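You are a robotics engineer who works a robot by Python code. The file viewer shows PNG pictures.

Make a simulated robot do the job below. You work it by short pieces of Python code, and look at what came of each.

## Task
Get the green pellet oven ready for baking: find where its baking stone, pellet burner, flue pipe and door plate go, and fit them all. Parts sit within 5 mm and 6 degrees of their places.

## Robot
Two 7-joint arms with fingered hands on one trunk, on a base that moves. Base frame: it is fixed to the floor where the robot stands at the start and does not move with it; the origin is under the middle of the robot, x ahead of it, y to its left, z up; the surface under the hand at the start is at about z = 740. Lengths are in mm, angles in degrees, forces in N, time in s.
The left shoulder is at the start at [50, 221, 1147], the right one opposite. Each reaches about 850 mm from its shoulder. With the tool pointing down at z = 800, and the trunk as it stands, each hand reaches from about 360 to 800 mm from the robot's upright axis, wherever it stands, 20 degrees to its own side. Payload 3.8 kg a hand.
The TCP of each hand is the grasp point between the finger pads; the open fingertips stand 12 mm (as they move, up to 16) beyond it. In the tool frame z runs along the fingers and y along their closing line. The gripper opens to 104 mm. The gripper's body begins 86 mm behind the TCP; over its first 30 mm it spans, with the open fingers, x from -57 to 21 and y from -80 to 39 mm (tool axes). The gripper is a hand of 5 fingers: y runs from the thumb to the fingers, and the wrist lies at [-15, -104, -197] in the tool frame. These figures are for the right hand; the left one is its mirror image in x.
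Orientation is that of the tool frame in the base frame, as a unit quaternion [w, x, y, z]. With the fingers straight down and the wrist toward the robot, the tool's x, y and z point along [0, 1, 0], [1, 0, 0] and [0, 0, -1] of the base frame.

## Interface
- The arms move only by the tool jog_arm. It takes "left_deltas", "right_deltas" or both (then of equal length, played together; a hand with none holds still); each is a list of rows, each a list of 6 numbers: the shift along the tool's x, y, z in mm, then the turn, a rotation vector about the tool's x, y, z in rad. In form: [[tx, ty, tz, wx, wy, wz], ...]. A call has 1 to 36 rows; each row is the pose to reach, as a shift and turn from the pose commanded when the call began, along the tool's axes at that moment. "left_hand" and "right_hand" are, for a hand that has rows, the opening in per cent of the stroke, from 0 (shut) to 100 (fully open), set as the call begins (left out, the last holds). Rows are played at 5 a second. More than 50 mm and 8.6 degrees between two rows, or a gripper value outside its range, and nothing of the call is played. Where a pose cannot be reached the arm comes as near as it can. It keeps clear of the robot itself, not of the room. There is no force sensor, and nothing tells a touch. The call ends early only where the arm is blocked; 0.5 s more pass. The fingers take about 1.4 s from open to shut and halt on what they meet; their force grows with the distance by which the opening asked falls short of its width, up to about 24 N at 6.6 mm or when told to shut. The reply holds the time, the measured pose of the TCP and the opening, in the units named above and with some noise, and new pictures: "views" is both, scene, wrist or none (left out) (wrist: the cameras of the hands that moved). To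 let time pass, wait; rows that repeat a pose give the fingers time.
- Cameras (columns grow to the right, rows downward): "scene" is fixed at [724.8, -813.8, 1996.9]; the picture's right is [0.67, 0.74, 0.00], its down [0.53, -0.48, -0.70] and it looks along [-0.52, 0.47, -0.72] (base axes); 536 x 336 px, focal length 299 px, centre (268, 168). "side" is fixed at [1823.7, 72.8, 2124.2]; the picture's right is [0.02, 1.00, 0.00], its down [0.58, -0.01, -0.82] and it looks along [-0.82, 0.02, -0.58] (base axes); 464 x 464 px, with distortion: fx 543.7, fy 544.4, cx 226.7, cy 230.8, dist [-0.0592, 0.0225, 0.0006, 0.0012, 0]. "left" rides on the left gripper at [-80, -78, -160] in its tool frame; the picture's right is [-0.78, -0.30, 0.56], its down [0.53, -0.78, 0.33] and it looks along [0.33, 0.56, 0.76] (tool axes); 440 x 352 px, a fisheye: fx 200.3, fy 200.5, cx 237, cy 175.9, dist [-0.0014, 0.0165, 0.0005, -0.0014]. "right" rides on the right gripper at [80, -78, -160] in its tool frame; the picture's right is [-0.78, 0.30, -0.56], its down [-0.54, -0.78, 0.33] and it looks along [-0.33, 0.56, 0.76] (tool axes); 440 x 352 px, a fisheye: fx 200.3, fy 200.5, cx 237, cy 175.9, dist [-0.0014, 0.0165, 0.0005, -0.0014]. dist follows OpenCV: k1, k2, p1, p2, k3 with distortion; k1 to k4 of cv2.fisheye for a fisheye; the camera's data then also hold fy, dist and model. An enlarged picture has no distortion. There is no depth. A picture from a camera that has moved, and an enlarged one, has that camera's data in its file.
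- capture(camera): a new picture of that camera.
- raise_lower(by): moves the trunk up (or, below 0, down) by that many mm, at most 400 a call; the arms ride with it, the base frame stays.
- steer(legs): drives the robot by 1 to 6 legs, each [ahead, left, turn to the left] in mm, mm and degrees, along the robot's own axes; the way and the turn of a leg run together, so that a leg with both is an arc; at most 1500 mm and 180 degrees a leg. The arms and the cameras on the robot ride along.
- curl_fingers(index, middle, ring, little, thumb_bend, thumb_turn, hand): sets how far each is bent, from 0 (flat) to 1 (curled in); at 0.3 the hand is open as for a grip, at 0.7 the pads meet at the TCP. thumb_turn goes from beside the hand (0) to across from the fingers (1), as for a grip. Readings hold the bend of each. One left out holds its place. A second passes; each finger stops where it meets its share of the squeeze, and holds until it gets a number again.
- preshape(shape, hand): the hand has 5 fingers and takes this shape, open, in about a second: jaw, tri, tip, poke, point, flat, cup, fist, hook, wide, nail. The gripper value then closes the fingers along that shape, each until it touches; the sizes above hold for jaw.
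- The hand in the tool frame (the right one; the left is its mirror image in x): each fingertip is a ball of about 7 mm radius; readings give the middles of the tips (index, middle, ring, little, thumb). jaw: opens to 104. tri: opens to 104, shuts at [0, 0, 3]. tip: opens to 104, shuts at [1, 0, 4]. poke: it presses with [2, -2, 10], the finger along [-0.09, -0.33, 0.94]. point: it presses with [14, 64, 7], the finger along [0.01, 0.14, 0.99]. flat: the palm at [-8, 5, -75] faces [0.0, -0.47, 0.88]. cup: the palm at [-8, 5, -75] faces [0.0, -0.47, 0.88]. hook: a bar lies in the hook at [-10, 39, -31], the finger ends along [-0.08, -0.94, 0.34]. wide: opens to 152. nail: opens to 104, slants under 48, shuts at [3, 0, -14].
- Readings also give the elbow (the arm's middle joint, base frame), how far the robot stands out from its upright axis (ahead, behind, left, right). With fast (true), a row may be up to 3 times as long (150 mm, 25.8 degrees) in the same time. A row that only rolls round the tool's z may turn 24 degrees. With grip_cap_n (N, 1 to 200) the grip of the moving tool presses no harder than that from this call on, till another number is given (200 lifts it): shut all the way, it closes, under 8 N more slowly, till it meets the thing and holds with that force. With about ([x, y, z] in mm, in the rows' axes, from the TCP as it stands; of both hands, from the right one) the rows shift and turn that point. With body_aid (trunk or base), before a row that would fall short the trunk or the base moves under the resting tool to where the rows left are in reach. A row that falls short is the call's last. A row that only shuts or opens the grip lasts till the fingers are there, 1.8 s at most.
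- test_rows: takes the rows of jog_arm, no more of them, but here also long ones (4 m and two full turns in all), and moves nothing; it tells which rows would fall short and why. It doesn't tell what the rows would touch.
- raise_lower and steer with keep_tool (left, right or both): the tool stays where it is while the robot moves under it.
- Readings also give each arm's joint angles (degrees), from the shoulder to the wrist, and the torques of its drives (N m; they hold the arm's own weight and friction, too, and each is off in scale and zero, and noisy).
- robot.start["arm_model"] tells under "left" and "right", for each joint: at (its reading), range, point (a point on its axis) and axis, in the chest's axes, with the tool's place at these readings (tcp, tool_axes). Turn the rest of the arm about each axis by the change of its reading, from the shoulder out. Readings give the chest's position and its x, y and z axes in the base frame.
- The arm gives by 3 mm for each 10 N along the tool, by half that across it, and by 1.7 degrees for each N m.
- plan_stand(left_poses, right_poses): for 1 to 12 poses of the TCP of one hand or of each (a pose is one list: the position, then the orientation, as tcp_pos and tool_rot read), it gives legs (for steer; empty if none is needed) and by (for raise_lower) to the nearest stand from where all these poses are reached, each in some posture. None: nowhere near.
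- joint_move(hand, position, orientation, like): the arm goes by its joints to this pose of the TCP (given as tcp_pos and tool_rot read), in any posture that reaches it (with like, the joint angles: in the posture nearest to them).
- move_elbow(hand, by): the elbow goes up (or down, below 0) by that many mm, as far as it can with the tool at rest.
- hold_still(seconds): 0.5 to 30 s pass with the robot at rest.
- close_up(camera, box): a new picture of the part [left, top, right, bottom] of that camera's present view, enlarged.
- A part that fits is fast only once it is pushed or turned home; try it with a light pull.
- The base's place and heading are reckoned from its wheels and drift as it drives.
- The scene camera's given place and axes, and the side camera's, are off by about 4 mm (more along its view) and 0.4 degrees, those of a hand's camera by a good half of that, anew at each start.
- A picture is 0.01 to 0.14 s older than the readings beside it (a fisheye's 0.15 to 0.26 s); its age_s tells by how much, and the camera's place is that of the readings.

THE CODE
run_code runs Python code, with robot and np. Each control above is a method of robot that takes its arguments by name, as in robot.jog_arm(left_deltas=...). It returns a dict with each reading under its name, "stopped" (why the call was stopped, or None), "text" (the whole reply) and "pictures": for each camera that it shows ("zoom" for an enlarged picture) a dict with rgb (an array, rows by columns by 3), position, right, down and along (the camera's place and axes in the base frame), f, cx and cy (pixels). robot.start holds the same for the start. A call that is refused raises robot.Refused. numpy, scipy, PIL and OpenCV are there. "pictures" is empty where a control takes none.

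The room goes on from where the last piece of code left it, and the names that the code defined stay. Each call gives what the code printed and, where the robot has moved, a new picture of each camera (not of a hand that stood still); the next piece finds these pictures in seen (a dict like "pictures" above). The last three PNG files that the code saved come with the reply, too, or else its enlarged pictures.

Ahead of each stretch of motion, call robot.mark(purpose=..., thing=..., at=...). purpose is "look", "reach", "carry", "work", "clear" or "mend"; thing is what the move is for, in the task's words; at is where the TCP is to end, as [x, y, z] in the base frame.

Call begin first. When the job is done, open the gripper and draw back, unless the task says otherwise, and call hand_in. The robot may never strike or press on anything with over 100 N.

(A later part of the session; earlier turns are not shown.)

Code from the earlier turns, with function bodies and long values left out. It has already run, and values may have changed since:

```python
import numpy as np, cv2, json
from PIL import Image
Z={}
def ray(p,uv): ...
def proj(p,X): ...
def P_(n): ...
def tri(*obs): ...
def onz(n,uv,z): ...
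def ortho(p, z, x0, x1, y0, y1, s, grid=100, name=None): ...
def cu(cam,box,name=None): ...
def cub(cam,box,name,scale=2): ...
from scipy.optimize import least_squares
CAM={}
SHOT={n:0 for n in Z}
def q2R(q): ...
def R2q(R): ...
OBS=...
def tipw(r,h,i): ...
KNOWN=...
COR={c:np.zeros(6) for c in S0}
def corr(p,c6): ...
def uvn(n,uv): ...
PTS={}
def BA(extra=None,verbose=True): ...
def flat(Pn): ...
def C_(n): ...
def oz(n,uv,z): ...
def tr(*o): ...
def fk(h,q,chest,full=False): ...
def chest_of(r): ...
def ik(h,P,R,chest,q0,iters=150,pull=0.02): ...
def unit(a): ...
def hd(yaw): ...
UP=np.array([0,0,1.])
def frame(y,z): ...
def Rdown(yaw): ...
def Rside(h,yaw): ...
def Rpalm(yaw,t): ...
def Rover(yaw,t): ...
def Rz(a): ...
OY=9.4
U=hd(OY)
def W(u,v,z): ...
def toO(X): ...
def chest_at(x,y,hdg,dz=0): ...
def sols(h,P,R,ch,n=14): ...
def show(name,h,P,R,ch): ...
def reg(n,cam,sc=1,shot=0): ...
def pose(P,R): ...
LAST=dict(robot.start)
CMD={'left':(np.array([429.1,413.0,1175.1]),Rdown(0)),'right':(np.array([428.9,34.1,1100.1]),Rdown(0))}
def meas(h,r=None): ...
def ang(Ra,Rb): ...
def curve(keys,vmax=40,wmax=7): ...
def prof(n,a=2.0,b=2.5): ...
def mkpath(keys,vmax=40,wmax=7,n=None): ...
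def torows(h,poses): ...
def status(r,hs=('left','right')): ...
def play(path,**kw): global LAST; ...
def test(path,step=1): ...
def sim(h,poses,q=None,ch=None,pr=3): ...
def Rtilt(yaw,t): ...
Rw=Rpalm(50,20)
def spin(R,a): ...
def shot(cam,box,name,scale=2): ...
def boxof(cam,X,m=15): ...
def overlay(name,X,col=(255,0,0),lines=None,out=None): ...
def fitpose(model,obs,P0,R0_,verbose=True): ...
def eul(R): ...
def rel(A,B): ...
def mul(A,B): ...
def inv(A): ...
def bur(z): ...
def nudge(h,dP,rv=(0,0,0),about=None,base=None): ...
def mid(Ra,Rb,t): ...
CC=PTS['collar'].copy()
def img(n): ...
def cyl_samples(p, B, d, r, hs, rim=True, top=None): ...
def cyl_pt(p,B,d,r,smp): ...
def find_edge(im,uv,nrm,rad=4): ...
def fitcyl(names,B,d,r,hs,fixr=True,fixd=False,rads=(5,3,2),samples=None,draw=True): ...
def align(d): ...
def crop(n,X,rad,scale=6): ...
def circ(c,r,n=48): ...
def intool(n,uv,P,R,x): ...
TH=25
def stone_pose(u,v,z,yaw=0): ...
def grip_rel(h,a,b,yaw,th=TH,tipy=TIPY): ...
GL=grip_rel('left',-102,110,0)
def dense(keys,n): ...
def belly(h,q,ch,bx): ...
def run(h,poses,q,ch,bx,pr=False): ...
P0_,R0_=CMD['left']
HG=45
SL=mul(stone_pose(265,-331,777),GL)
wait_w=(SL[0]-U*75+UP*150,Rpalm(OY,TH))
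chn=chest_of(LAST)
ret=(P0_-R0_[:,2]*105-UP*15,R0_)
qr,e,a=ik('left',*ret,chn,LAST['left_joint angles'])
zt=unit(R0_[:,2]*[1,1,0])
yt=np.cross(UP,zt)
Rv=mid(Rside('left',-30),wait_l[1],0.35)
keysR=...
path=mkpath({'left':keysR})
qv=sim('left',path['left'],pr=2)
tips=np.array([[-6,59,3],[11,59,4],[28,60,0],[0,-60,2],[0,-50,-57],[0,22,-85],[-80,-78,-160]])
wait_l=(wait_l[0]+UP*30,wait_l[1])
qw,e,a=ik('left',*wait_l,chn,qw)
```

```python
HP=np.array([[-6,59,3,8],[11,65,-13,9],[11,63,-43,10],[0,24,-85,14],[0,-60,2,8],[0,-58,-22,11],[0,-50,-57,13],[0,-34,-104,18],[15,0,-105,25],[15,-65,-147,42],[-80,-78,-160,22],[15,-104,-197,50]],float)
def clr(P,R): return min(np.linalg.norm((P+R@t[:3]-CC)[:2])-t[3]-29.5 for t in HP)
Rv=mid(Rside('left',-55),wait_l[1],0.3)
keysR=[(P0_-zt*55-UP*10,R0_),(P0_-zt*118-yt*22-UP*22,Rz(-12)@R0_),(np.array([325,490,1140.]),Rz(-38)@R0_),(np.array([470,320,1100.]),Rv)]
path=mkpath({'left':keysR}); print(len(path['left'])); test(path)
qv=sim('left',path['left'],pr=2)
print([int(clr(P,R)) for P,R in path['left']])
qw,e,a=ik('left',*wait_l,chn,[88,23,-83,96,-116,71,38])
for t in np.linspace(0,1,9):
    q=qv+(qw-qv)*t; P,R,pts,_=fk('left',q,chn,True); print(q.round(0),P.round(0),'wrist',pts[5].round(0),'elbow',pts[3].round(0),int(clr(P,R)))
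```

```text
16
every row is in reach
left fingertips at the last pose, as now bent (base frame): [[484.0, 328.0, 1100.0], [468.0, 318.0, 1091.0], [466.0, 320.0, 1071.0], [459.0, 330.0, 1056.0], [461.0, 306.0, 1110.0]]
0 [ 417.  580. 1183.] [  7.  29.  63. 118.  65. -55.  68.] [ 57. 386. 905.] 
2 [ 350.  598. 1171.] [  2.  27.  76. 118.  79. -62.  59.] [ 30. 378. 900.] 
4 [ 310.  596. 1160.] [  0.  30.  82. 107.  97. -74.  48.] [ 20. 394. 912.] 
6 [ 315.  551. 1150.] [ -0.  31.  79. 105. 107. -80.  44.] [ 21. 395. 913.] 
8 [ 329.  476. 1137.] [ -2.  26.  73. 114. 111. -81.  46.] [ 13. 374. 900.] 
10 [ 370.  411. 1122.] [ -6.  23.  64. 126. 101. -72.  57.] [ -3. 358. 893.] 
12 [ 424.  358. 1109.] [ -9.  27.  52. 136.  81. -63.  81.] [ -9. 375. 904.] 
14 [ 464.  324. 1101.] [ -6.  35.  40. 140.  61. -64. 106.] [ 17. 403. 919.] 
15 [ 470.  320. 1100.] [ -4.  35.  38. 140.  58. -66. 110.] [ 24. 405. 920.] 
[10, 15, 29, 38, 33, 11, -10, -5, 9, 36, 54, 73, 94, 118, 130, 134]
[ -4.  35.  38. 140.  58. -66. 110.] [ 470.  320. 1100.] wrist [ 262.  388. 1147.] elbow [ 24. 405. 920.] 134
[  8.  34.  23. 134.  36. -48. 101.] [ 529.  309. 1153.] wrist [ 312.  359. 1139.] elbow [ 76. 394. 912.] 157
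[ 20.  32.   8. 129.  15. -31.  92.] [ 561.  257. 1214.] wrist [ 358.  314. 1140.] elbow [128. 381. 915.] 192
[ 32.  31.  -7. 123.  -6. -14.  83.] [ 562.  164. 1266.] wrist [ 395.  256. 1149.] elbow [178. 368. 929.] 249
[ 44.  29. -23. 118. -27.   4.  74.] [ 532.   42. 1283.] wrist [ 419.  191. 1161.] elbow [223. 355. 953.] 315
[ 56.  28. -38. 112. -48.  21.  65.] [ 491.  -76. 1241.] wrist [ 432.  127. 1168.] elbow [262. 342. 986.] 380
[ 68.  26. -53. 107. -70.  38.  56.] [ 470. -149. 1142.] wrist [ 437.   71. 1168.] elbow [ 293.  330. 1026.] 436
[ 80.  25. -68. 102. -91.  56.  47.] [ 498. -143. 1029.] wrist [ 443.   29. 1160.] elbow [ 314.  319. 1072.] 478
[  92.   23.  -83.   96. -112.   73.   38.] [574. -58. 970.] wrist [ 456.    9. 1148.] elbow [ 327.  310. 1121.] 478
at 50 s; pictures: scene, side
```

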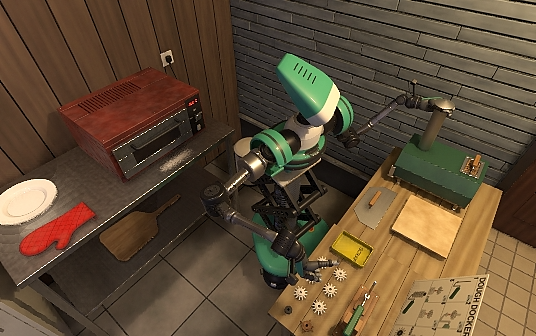

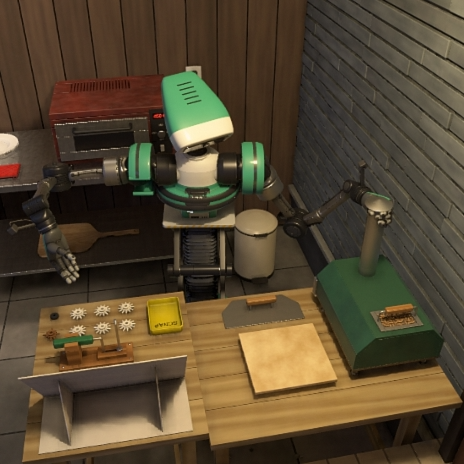

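```python
keysR=[(P0_-zt*55-UP*10,R0_),(np.array([290,590,1160.]),Rz(-17)@R0_),(np.array([283,490,1140.]),Rz(-42)@R0_),(np.array([360,385,1120.]),mid(Rz(-42)@R0_,Rv,.4)),(np.array([490,300,1100.]),Rv)]
path=mkpath({'left':keysR}); print(len(path['left'])); test(path)
qv=sim('left',path['left'],pr=3)
cl=[int(clr(P,R)) for P,R in path['left']]; print(cl)
```

```text
18
every row is in reach
left fingertips at the last pose, as now bent (base frame): [[503.0, 308.0, 1100.0], [487.0, 298.0, 1091.0], [486.0, 300.0, 1071.0], [479.0, 310.0, 1056.0], [481.0, 286.0, 1110.0]]
0 [ 417.  580. 1183.] [  7.  29.  63. 118.  65. -55.  68.] [ 57. 386. 905.] 
3 [ 316.  594. 1166.] [  0.  27.  82. 115.  89. -69.  54.] [ 19. 379. 902.] 
6 [ 286.  565. 1152.] [ -3.  32.  84. 103. 110. -83.  44.] [  8. 399. 918.] 
9 [ 290.  466. 1135.] [ -7.  24.  78. 115. 118. -84.  46.] [-12. 368. 901.] 
12 [ 365.  380. 1119.] [-12.  20.  64. 136.  97. -68.  66.] [-32. 345. 894.] 
15 [ 459.  314. 1104.] [ -7.  33.  40. 141.  61. -61. 104.] [  9. 398. 916.] 
17 [ 490.  300. 1100.] [  0.  37.  30. 139.  52. -65. 114.] [ 45. 410. 923.] 
[10, 14, 27, 34, 41, 34, 22, 18, 29, 42, 55, 73, 88, 105, 122, 141, 146, 149]
at 50 s; pictures: scene, side
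```

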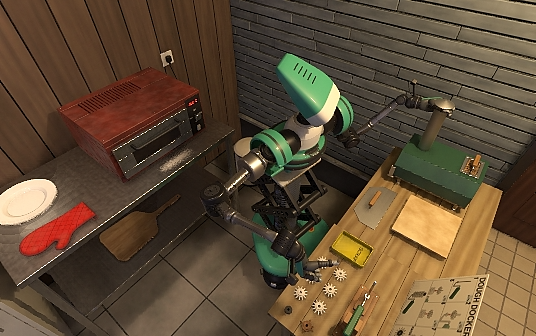

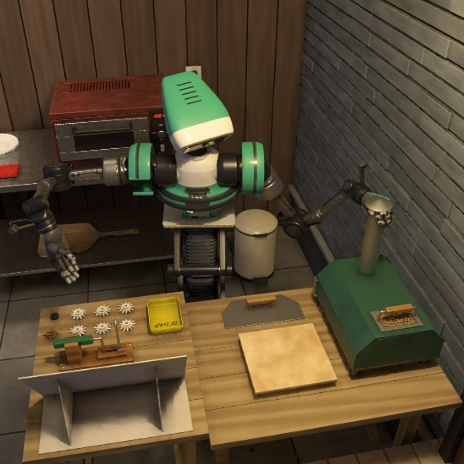

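```python
keysR[-2]=(np.array([372,388,1120.]),keysR[-2][1]); keysR[-1]=(np.array([510,310,1100.]),Rv)
robot.mark(purpose='clear',thing='flue pipe',at=[510.,310.,1100.])
r=play({'left':[CMD['left']]},left_hand=100)
if r['left_opening']>90:
    r=play(mkpath({'left':keysR},vmax=36))
SH=17
shot('side',[325,165,430,285],'a23')
shot('scene',[395,75,480,160],'c23')
Bp,dp,rp=fitcyl(['a23','c23'],W(78,-1.3,931),UP,29.6,np.arange(8,230,10),rads=(6,4,3,2))
```

```text
t 55.6 stopped None base [-0.4, -0.9, 0.0] chest [9.6, 0.5, 1152.4]
left [ 428.4  573.3 1185.7] err [ 1.51 -1.1   0.51] 0.13 open 96.2 q [7.8, 29.3, 61.4, 119.2, 62.3, -54.3, 70.0] elbow [62.3, 389.4, 906.1]
   bend [0.31, 0.3, 0.3, 0.3, 0.35, 0.98] tips [[-6.3, 57.0, 3.0], [10.7, 58.4, 4.7], [28.5, 59.4, 0.3], [43.1, 56.6, -18.8], [1.0, -58.6, 0.9]] tq [4.83, 11.63, 2.68, 5.41, 0.44, 1.24, -0.07]
t 60.4 stopped None base [-0.4, -0.9, 0.0] chest [9.6, 0.5, 1152.4]
left [ 509.8  309.9 1100.8] err [-0.2 -0.1  0.8] 0.28 open 96.2 q [9.8, 30.4, 27.7, 134.0, 49.8, -71.3, 106.8] elbow [83.8, 382.5, 905.0]
   bend [0.31, 0.3, 0.3, 0.3, 0.35, 0.98] tips [[-6.3, 57.0, 3.0], [10.7, 58.4, 4.7], [28.5, 59.4, 0.3], [43.1, 56.6, -18.8], [1.0, -58.6, 0.9]] tq [6.91, 7.97, 3.8, 4.71, 0.1, 1.2, -0.09]
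n 115 rms 0.64 B [ 78.41  -1.82 930.42] tilt u,v [ 0.25 -0.22] r 29.6
at 62 s; pictures: scene, left, side, a23.png, c23.png
```

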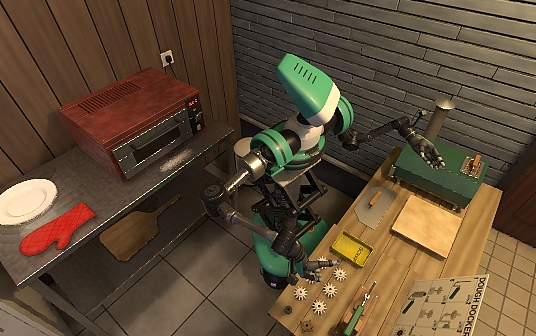

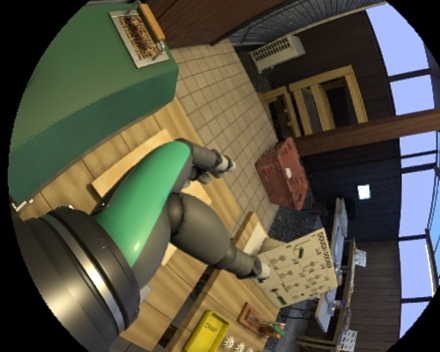

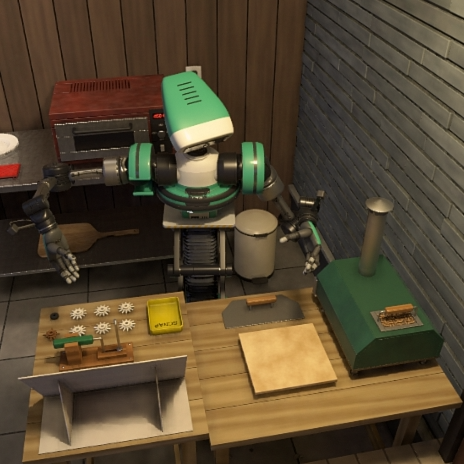

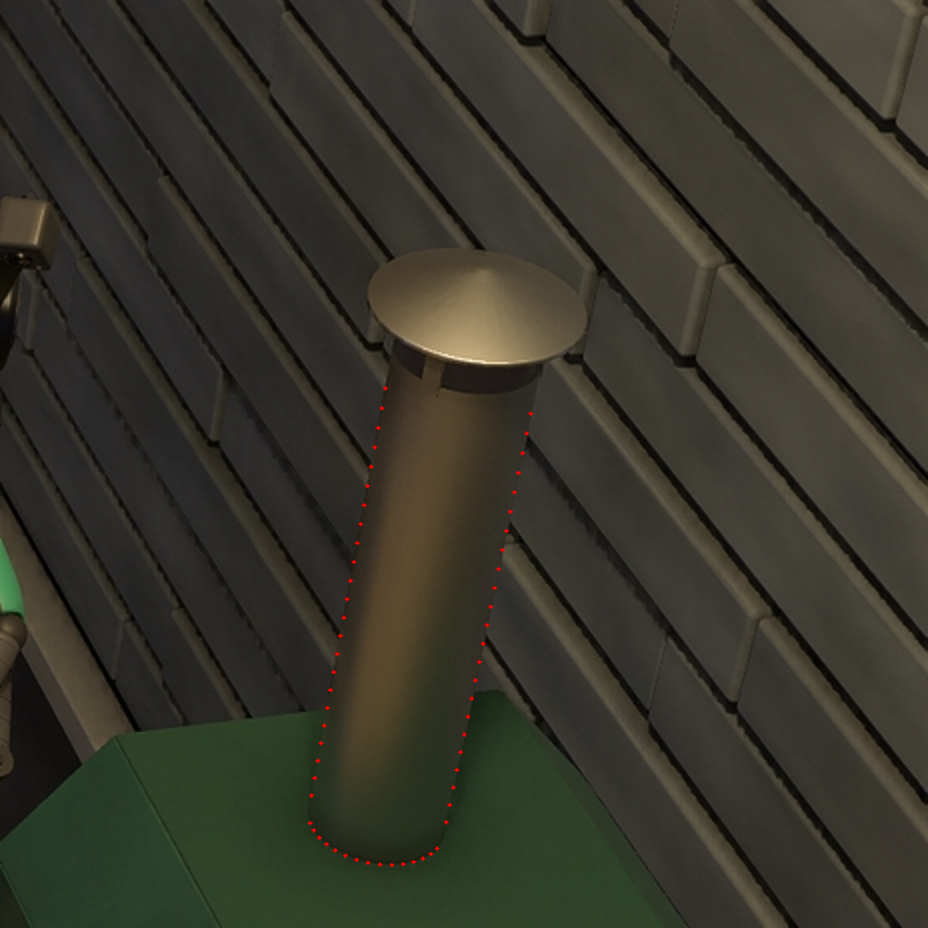

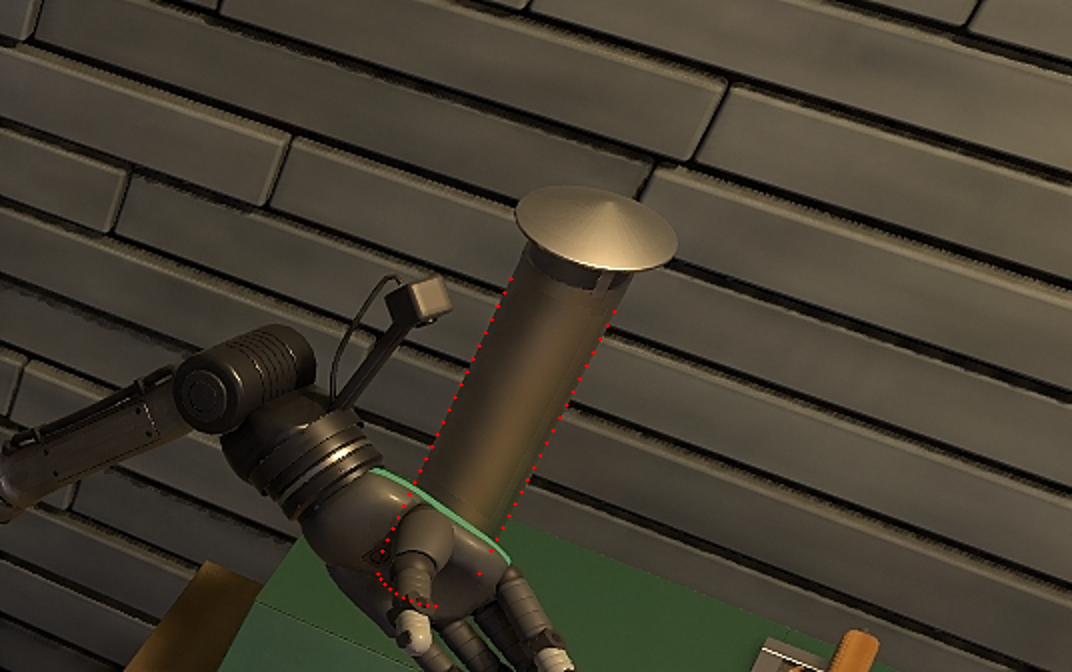

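```python
robot.mark(purpose='reach',thing='baking stone',at=[float(x) for x in SL[0]])
r=robot.joint_move(hand='left',position=[float(x) for x in wait_l[0]],orientation=R2q(wait_l[1]),like=[float(x) for x in qw]); LAST=r
CMD['left']=wait_l; status(r)
if not r['stopped'] and np.linalg.norm(meas('left')[0]-wait_l[0])<8:
    r=robot.steer(legs=[[0,0,45]]); LAST=r
    for h in CMD: CMD[h]=meas(h)
    status(r); print(r['stands out'])
```

```text
t 67.3 stopped None base [-0.4, -0.9, 0.0] chest [10.5, -1.3, 1151.0]
left [573.8 -58.  969.8] err [-0.18 -0.41 -0.27] 0.12 open 96.2 q [91.9, 23.5, -82.6, 96.5, -112.1, 73.3, 38.4] elbow [326.5, 310.3, 1119.4]
   bend [0.31, 0.3, 0.3, 0.3, 0.35, 0.98] tips [[-6.3, 57.0, 3.0], [10.7, 58.4, 4.7], [28.5, 59.4, 0.3], [43.1, 56.6, -18.8], [1.0, -58.6, 0.9]] tq [14.89, -0.13, 8.46, 0.63, -0.19, -0.28, 0.05]
right [ 521.6 -380.9 1059.2] err [ 1.6 -0.9 -0.8] 0.31 open 103.7 q [71.2, 86.1, -48.5, 96.5, -69.1, 79.4, -39.6] elbow [98.4, -509.0, 1145.0]
   bend [0.3, 0.3, 0.3, 0.3, 0.3, 0.97] tips [[6.2, 58.6, 3.1], [-11.0, 58.5, 3.7], [-28.3, 58.8, 0.3], [-43.3, 56.9, -19.1], [-0.1, -58.9, 1.9]] tq [9.39, 5.85, 11.03, 0.13, 0.57, -0.67, -0.23]
t 70.2 stopped None base [2.1, -3.3, 44.5] chest [7.5, 8.1, 1151.2]
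left [448.9 360.1 968.1] err [0. 0. 0.] 0.0 open 96.2 q [91.9, 23.4, -82.6, 96.5, -112.0, 73.3, 38.5] elbow [15.8, 450.6, 1118.8]
   bend [0.31, 0.3, 0.3, 0.3, 0.35, 0.98] tips [[-6.3, 57.0, 3.0], [10.7, 58.4, 4.7], [28.5, 59.4, 0.3], [43.1, 56.6, -18.8], [1.0, -58.6, 0.9]] tq [15.17, -0.32, 8.36, 0.55, -0.21, -0.32, 0.06]
right [ 638.7   94.2 1060.3] err [0. 0. 0.] 0.0 open 103.7 q [71.2, 86.1, -48.5, 96.5, -69.1, 79.4, -39.7] elbow [430.2, -295.6, 1145.4]
   bend [0.3, 0.3, 0.3, 0.3, 0.3, 0.97] tips [[6.2, 58.6, 3.1], [-11.0, 58.5, 3.7], [-28.3, 58.8, 0.3], [-43.3, 56.9, -19.1], [-0.1, -58.9, 1.9]] tq [9.31, 6.42, 10.71, 0.22, 0.58, -0.78, -0.24]
[607.0, 390.0, 374.0, 568.0]
at 71 s; pictures: scene, right, left, side
```

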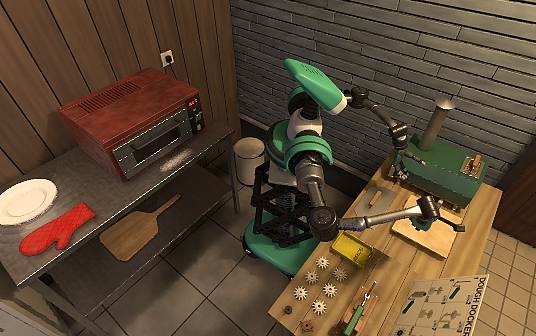

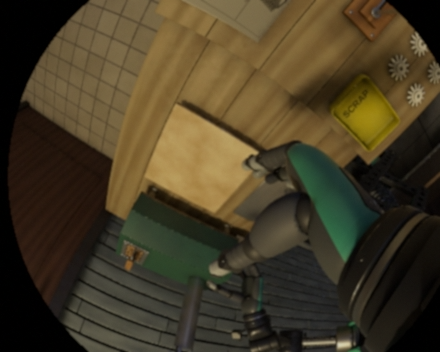

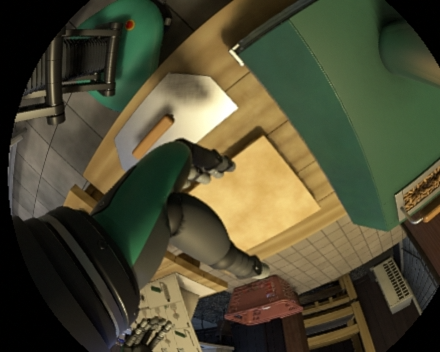

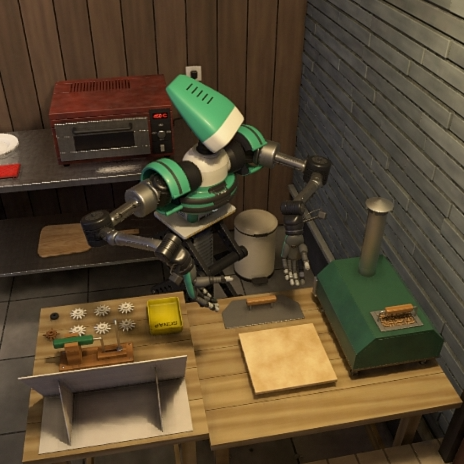

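```python
def basetf(r):
    x,y,h=r['robot x, y, heading']; return np.array([x,y,0.]),Rz(h)
B0=(np.array([-0.4,-0.9,0]),np.eye(3)); B1=basetf(LAST)
for h,c in [('left',wait_l),('right',(np.array([520,-380,1060.]),Rw))]:
    CMD[h]=mul(B1,rel(B0,c)); print(h,meas(h)[0]-CMD[h][0],ang(meas(h)[1],CMD[h][1]))
SH=20
shot('left',[160,35,340,230],'l24')
shot('right',[125,90,275,240],'r24')
shot('left',[205,20,285,100],'l25')
ks=['stone FL','stone BL','stone BR','stone FR','door BL','door SL','door TL','shoulder FR','top FR','bottom BR','shoulder BR']
for n in['l24','r24']: print(dict(zip(ks,overlay(n,[PTS[k] for k in ks]).round(0).tolist())))
```

```text
left [-2.61  1.25 -1.97] 0.2021670223947673
right [-0.29  3.14  0.3 ] 0.5943076373049363
{'stone FL': [458.0, 538.0], 'stone BL': [676.0, 800.0], 'stone BR': [373.0, 957.0], 'stone FR': [124.0, 786.0], 'door BL': [370.0, 433.0], 'door SL': [263.0, 300.0], 'door TL': [93.0, 268.0], 'shoulder FR': [371.0, 216.0], 'top FR': [592.0, 23.0], 'bottom BR': [755.0, 773.0], 'shoulder BR': [825.0, 873.0]}
{'stone FL': [560.0, 694.0], 'stone BL': [177.0, 506.0], 'stone BR': [352.0, 107.0], 'stone FR': [823.0, 411.0], 'door BL': [652.0, 691.0], 'door SL': [745.0, 740.0], 'door TL': [856.0, 738.0], 'shoulder FR': [685.0, 945.0], 'top FR': [629.0, 1073.0], 'bottom BR': [156.0, 590.0], 'shoulder BR': [81.0, 688.0]}
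at 74 s; pictures: l25.png, l24.png, r24.png
```

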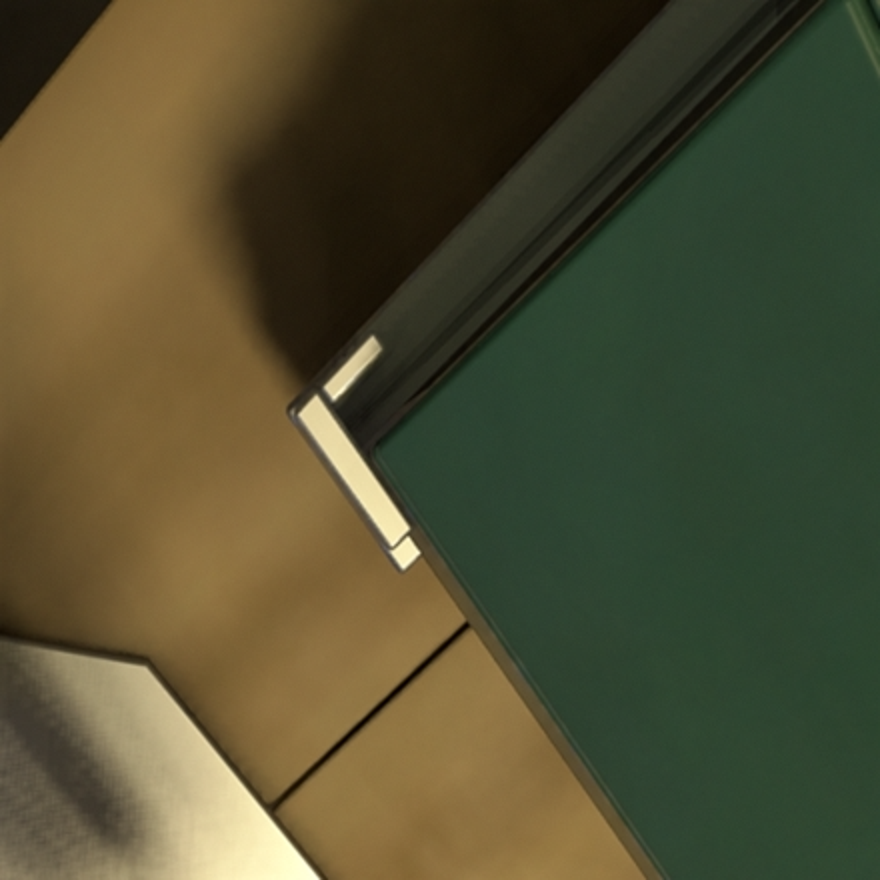

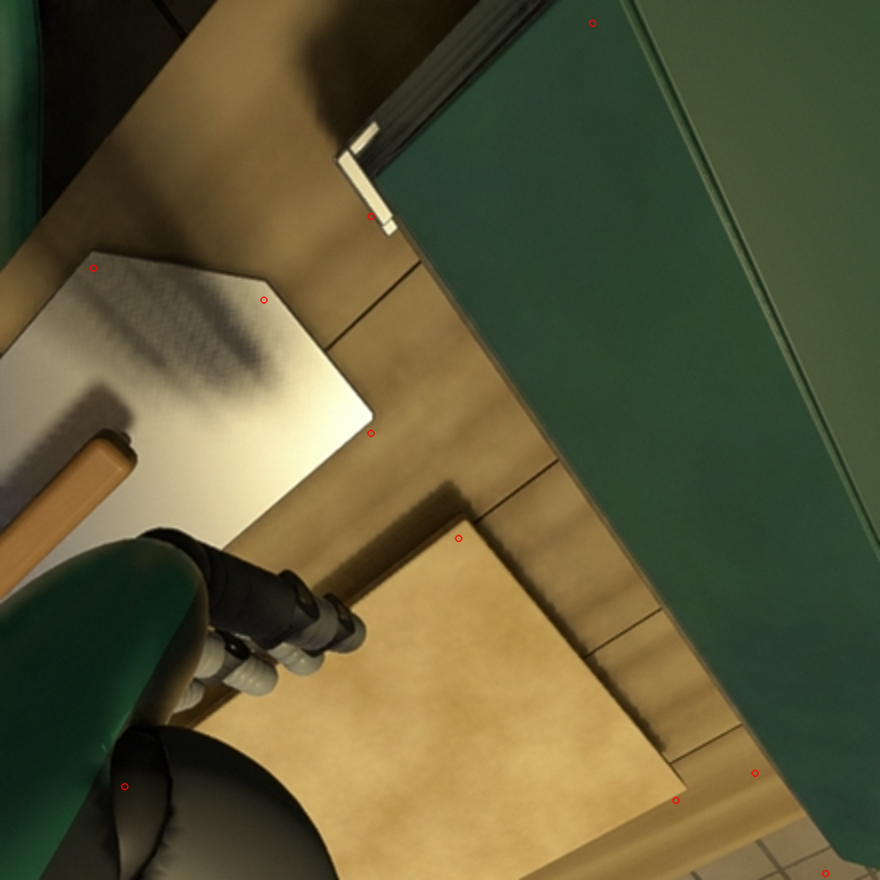

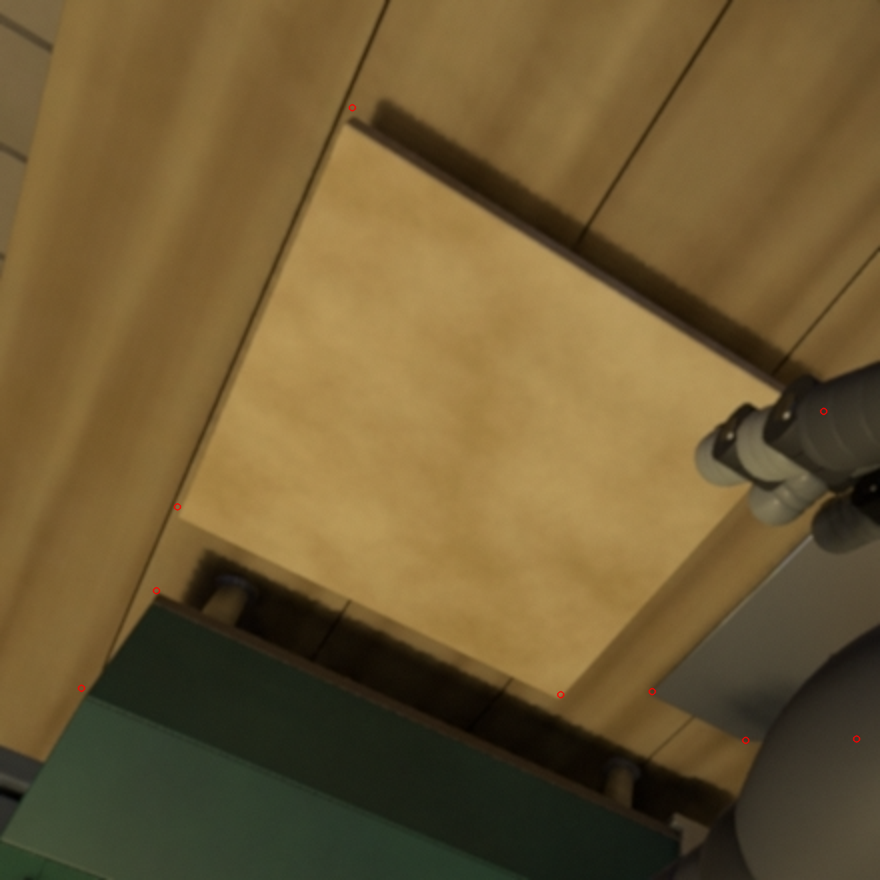

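```python
DR=np.zeros(3)
def drift(d=None):
    d=DR if d is None else d; return np.array([d[0],d[1],0.]),Rz(d[2])
def applyD(p,d=None):
    t,R=drift(d); q=dict(p); q['position']=R@np.array(p['position'])+t
    for k in('right','down','along'): q[k]=R@np.array(p[k])
    return q
def moved(n): return CAM[n] in('left','right') and SHOT[n]>=20
def C_(n):
    p=corr(Z[n],COR[CAM[n]]); return applyD(p) if moved(n) else p
def BA(extra=None,verbose=True):
    global DR
    names=list(OBS); cams=list(COR)
    shots=sorted({(CAM[n],SHOT[n]) for k in names for n,_ in OBS[k] if CAM[n] in('left','right')})
    x0=np.concatenate([COR[c] for c in cams]+[np.zeros(6) for s in shots]+[PTS[k] if k in PTS else tr(*OBS[k])[0] for k in names]+[DR])
    nc=6*len(cams); ns=nc+6*len(shots)
    def f(x,rep=False):
        C={c:x[6*i:6*i+6] for i,c in enumerate(cams)}; SS={s:x[nc+6*i:nc+6*i+6] for i,s in enumerate(shots)}
        Pn={k:x[ns+3*i:ns+3*i+3] for i,k in enumerate(names)}
        cache={}
        def cam(n):
            if n not in cache:
                p=corr(Z[n],C[CAM[n]]+SS.get((CAM[n],SHOT[n]),0)); cache[n]=applyD(p,x[-3:]) if moved(n) else p
            return cache[n]
        r=[]
        for k in names:
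            for n,uv in OBS[k]:
                o,d=ray(cam(n),uvn(n,uv)); v=Pn[k]-o; e=v-d*(v@d); s=0.7 if CAM[n]=='scene' else 0.5
                r+=list(e/s)
                if rep and np.linalg.norm(e)>1.3: print('  res',k,n,round(np.linalg.norm(e),1))
        for n,uv,X,s in KNOWN:
            o,d=ray(cam(n),uvn(n,uv)); v=X-o; r+=list((v-d*(v@d))/s)
        for c in cams:
            sg=np.array([3,3,5,.3,.3,.3])*(1 if c in('scene','side') else .55); r+=list(C[c]/sg)
        for s in shots: r+=list(SS[s]/np.array([.4,.4,.4,.06,.06,.06]))
        r+=list(x[-3:]/np.array([10,10,2]))
        if extra: r+=extra(Pn)
        return np.array(r)
    s=least_squares(f,x0,loss='soft_l1',f_scale=2,max_nfev=15)
    x=s.x; DR=x[-3:].copy()
    for i,c in enumerate(cams): COR[c]=x[6*i:6*i+6]
    for i,k in enumerate(names): PTS[k]=x[ns+3*i:ns+3*i+3]
    f(x,True); print('drift',DR)
    if verbose:
        for c in cams: print(c,COR[c])
        for k in names: print(k,toO(PTS[k]))
for k,o in {'stone FL':[('l24',(467,518)),('r24',(557,700))],'stone BL':[('l24',(687,790)),('r24',(180,517))],'stone BR':[('r24',(346,122))],'door BL':[('l24',(376,416)),('r24',(651,694))],'door SL':[('l24',(266,280)),('l25',(148,659))],'door TL':[('l24',(92,251))],'shoulder FR':[('l24',(378,177)),('l25',(376,450))],'bottom BR':[('r24',(158,593))],'shoulder BR':[('r24',(87,693))],'top BR':[('r24',(1,837))]}.items(): OBS[k]+=o
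OBS['stone FR']+=[('c14',(136,249))]; OBS['stone BR']+=[('a13',(505,832))]
BA(flat)
```

```text
res bottom BR a4 1.5
  res bottom BR c5 1.5
  res bottom BR r24 1.7
  res stone FL r24 1.6
  res door BR c2 1.4
  res burner FR c1 1.4
drift [ 1.51 -2.89 -0.58]
scene [-1.14  0.92 -0.69  0.17 -0.39  0.25]
right [-3.18  0.32 -5.13 -0.13 -0.12  0.1 ]
left [ 0.66  0.01  0.51  0.09  0.16 -0.04]
side [ 1.64 -0.32 -2.38 -0.07 -0.03 -0.08]
hole FR [284.93 -61.97 930.48]
hole FL [284.84  59.57 930.14]
hole BR [354.18 -62.42 930.36]
hole BL [354.23  58.63 930.38]
top BR [378.91 -95.79 928.94]
top BL [378.75  93.91 928.72]
shoulder BR [ 379.05 -147.55  869.38]
bottom BR [ 377.79 -147.74  793.21]
top FR [ -0.19 -95.43 929.  ]
top FL [  0.04  97.09 928.76]
shoulder FR [  -0.45 -147.33  868.26]
collar [ 78.26  -1.36 959.64]
stone FL [ 139.34 -199.63  775.87]
stone BL [ 388.2  -198.31  776.08]
stone BR [ 390.3  -461.14  775.25]
stone FR [ 140.79 -462.53  775.68]
cap tip [ 349.2  -528.64 1031.59]
door BL [  77.71 -206.35  742.84]
door BR [  78.64 -495.24  743.11]
door TL [ -58.62 -255.9   742.91]
door TR [ -58.64 -446.42  742.86]
door SR [  -0.86 -495.95  742.79]
door SL [  -1.11 -205.67  742.78]
burner FR [ 126.94 -595.12  819.66]
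burner BR [ 262.5  -563.49  819.79]
burner BL [ 243.18 -480.63  819.76]
burner FL [ 107.76 -511.75  819.53]
table FL [-81.29 173.24 731.79]
at 74 s; pictures: none, as the robot has not moved
```

```python
def meas(h,r=None):
    r=r or LAST; return mul(drift(),(np.array(r[h+'_tcp_pos']),q2R(r[h+'_tool_rot'])))
def chest_of(r): return mul(drift(),(np.array(r['chest position']),np.array(r['chest axes']).T))
def reck(T): return mul(inv(drift()),T)
def mark(p,t,P): robot.mark(purpose=p,thing=t,at=[float(x) for x in reck((np.array(P,float),np.eye(3)))[0]])
for h in CMD: CMD[h]=meas(h)
def vert(n,uv,X):
    o,d=ray(C_(n),uvn(n,uv)); t=((X-o)[:2]@d[:2])/(d[:2]@d[:2]); return (o+t*d)[2]
print('bottom',vert('a13',(507,845),PTS['stone BR']),vert('a2',(450,293),PTS['stone BL']),vert('c14',(133,260),PTS['stone FR']),vert('r24',(352,114),PTS['stone BR']))
r=robot.curl_fingers(hand='right',index=0.52,middle=0.52,ring=0.52,little=0.45,thumb_bend=0.88,thumb_turn=1.0); LAST=r; status(r,['right'])
SH=21
shot('scene',[405,180,475,245],'c25')
shot('right',[200,120,340,290],'r25')
```

```text
bottom 767.6373013166237 766.9513521466558 764.1549598891302 764.4151993820426
t 77.8 stopped None base [2.1, -3.3, 44.4] chest [7.4, 8.4, 1151.2]
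right [ 641.12   84.57 1060.2 ] err [-0.  -0.3 -0.1] 0.16 open 8.5 q [71.2, 86.1, -48.5, 96.5, -69.1, 79.3, -39.7] elbow [430.2, -295.6, 1145.4]
   bend [0.48, 0.52, 0.52, 0.45, 0.88, 1.0] tips [[6.4, 34.9, 4.6], [-10.5, 29.2, 3.7], [-28.0, 31.1, 0.3], [-43.6, 42.0, -11.9], [7.2, 22.2, -15.7]] tq [9.29, 6.17, 10.09, -0.16, 0.61, -0.71, -0.18]
at 80 s; pictures: scene, right, side, c25.png, r25.png
```

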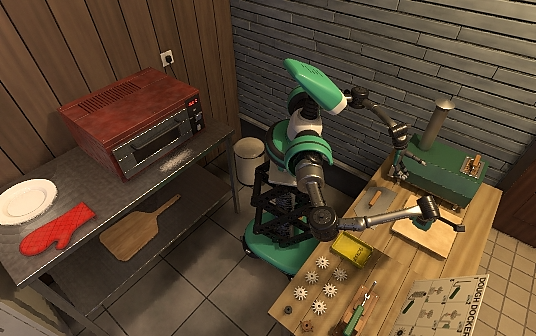

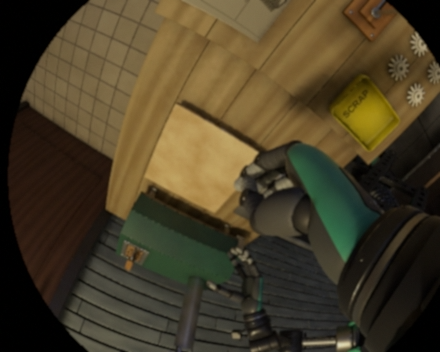

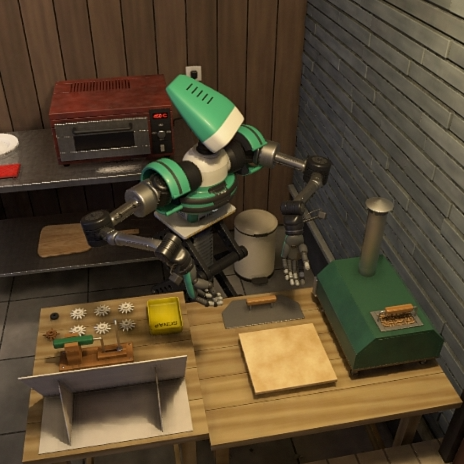

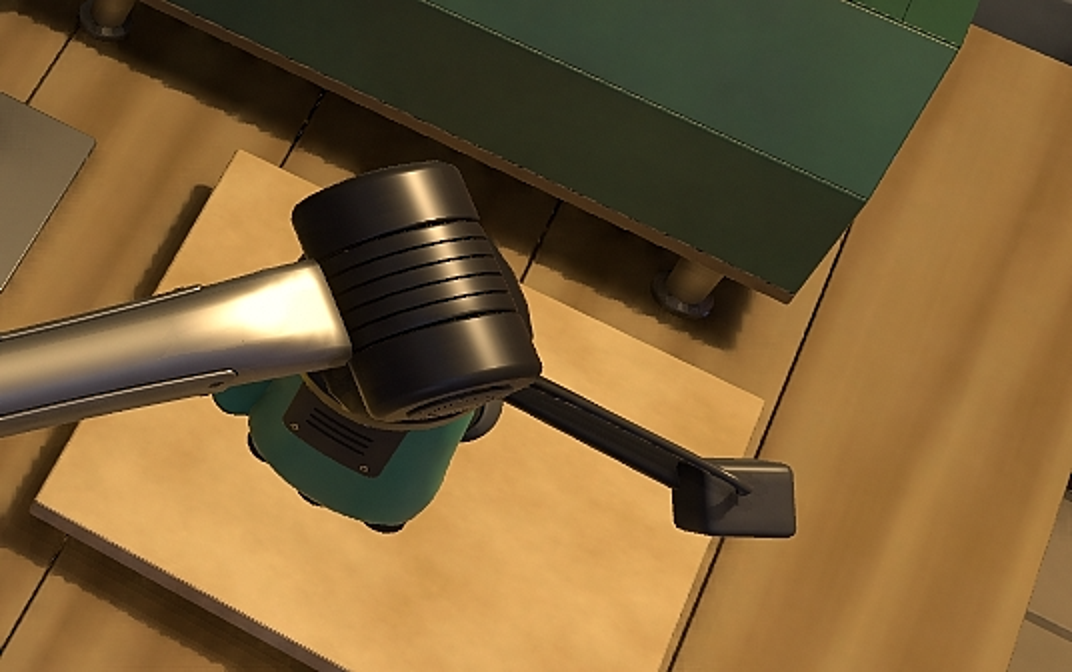

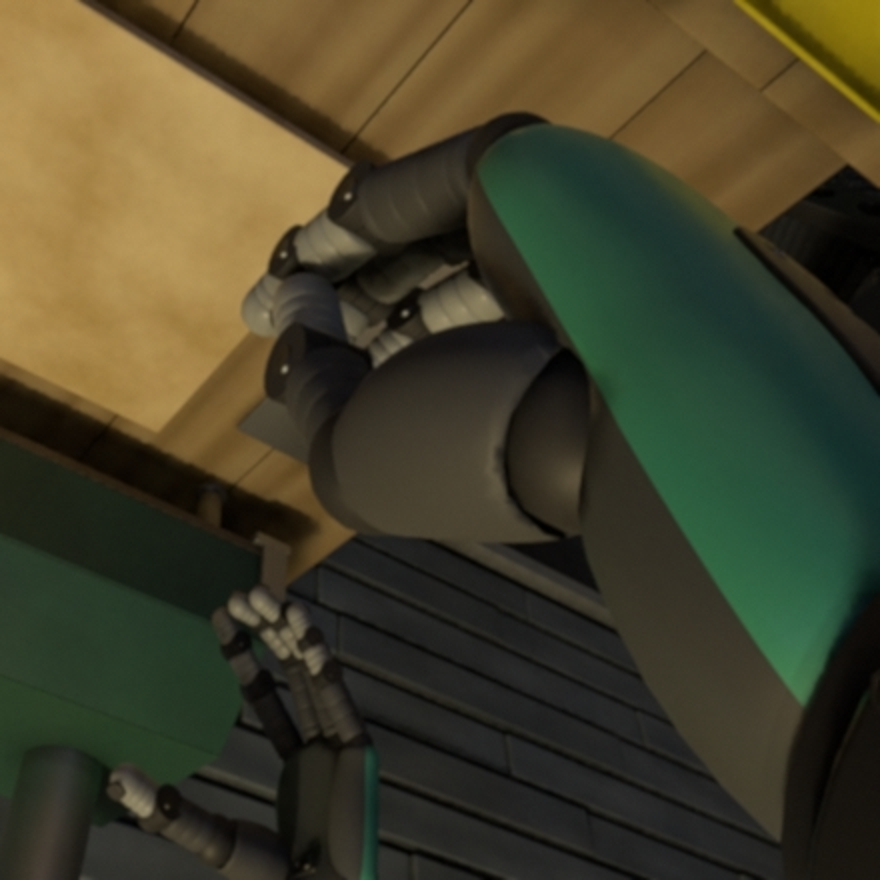

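```python
for h in('right','left'):
    r=robot.curl_fingers(hand=h,index=0.43,middle=0.50,ring=0.49,little=0.45,thumb_bend=0.58,thumb_turn=1.0); LAST=r
status(r)
SH=22
shot('right',[195,235,275,315],'r26')
shot('side',[265,215,325,295],'a26')
shot('scene',[380,130,440,185],'c26')
```

```text
t 85.0 stopped None base [2.1, -3.3, 44.4] chest [7.4, 8.4, 1151.2]
left [454.54 355.57 968.7 ] err [0.53 2.89 0.6 ] 0.0 open 58.6 q [91.9, 23.6, -82.6, 96.5, -112.1, 73.2, 38.5] elbow [13.7, 450.6, 1118.0]
   bend [0.37, 0.5, 0.49, 0.45, 0.5, 1.0] tips [[-7.0, 48.7, 4.2], [10.9, 33.1, 3.8], [27.8, 34.7, -0.8], [41.5, 42.1, -11.2], [0.1, -25.3, 3.6]] tq [14.46, 0.24, 8.62, 0.84, -0.17, -0.39, 0.0]
right [ 641.12   84.57 1060.2 ] err [-0.  -0.3 -0.1] 0.16 open 51.6 q [71.2, 86.1, -48.5, 96.5, -69.1, 79.4, -39.7] elbow [430.2, -295.6, 1145.4]
   bend [0.43, 0.5, 0.49, 0.45, 0.53, 1.0] tips [[6.1, 41.6, 4.0], [-12.0, 33.0, 4.7], [-27.7, 34.9, 0.4], [-43.6, 42.0, -11.9], [-1.0, -25.4, 3.5]] tq [9.28, 5.76, 10.81, 0.35, 0.56, -0.64, -0.1]
at 85 s; pictures: scene, right, left, side, r26.png, a26.png, c26.png
```

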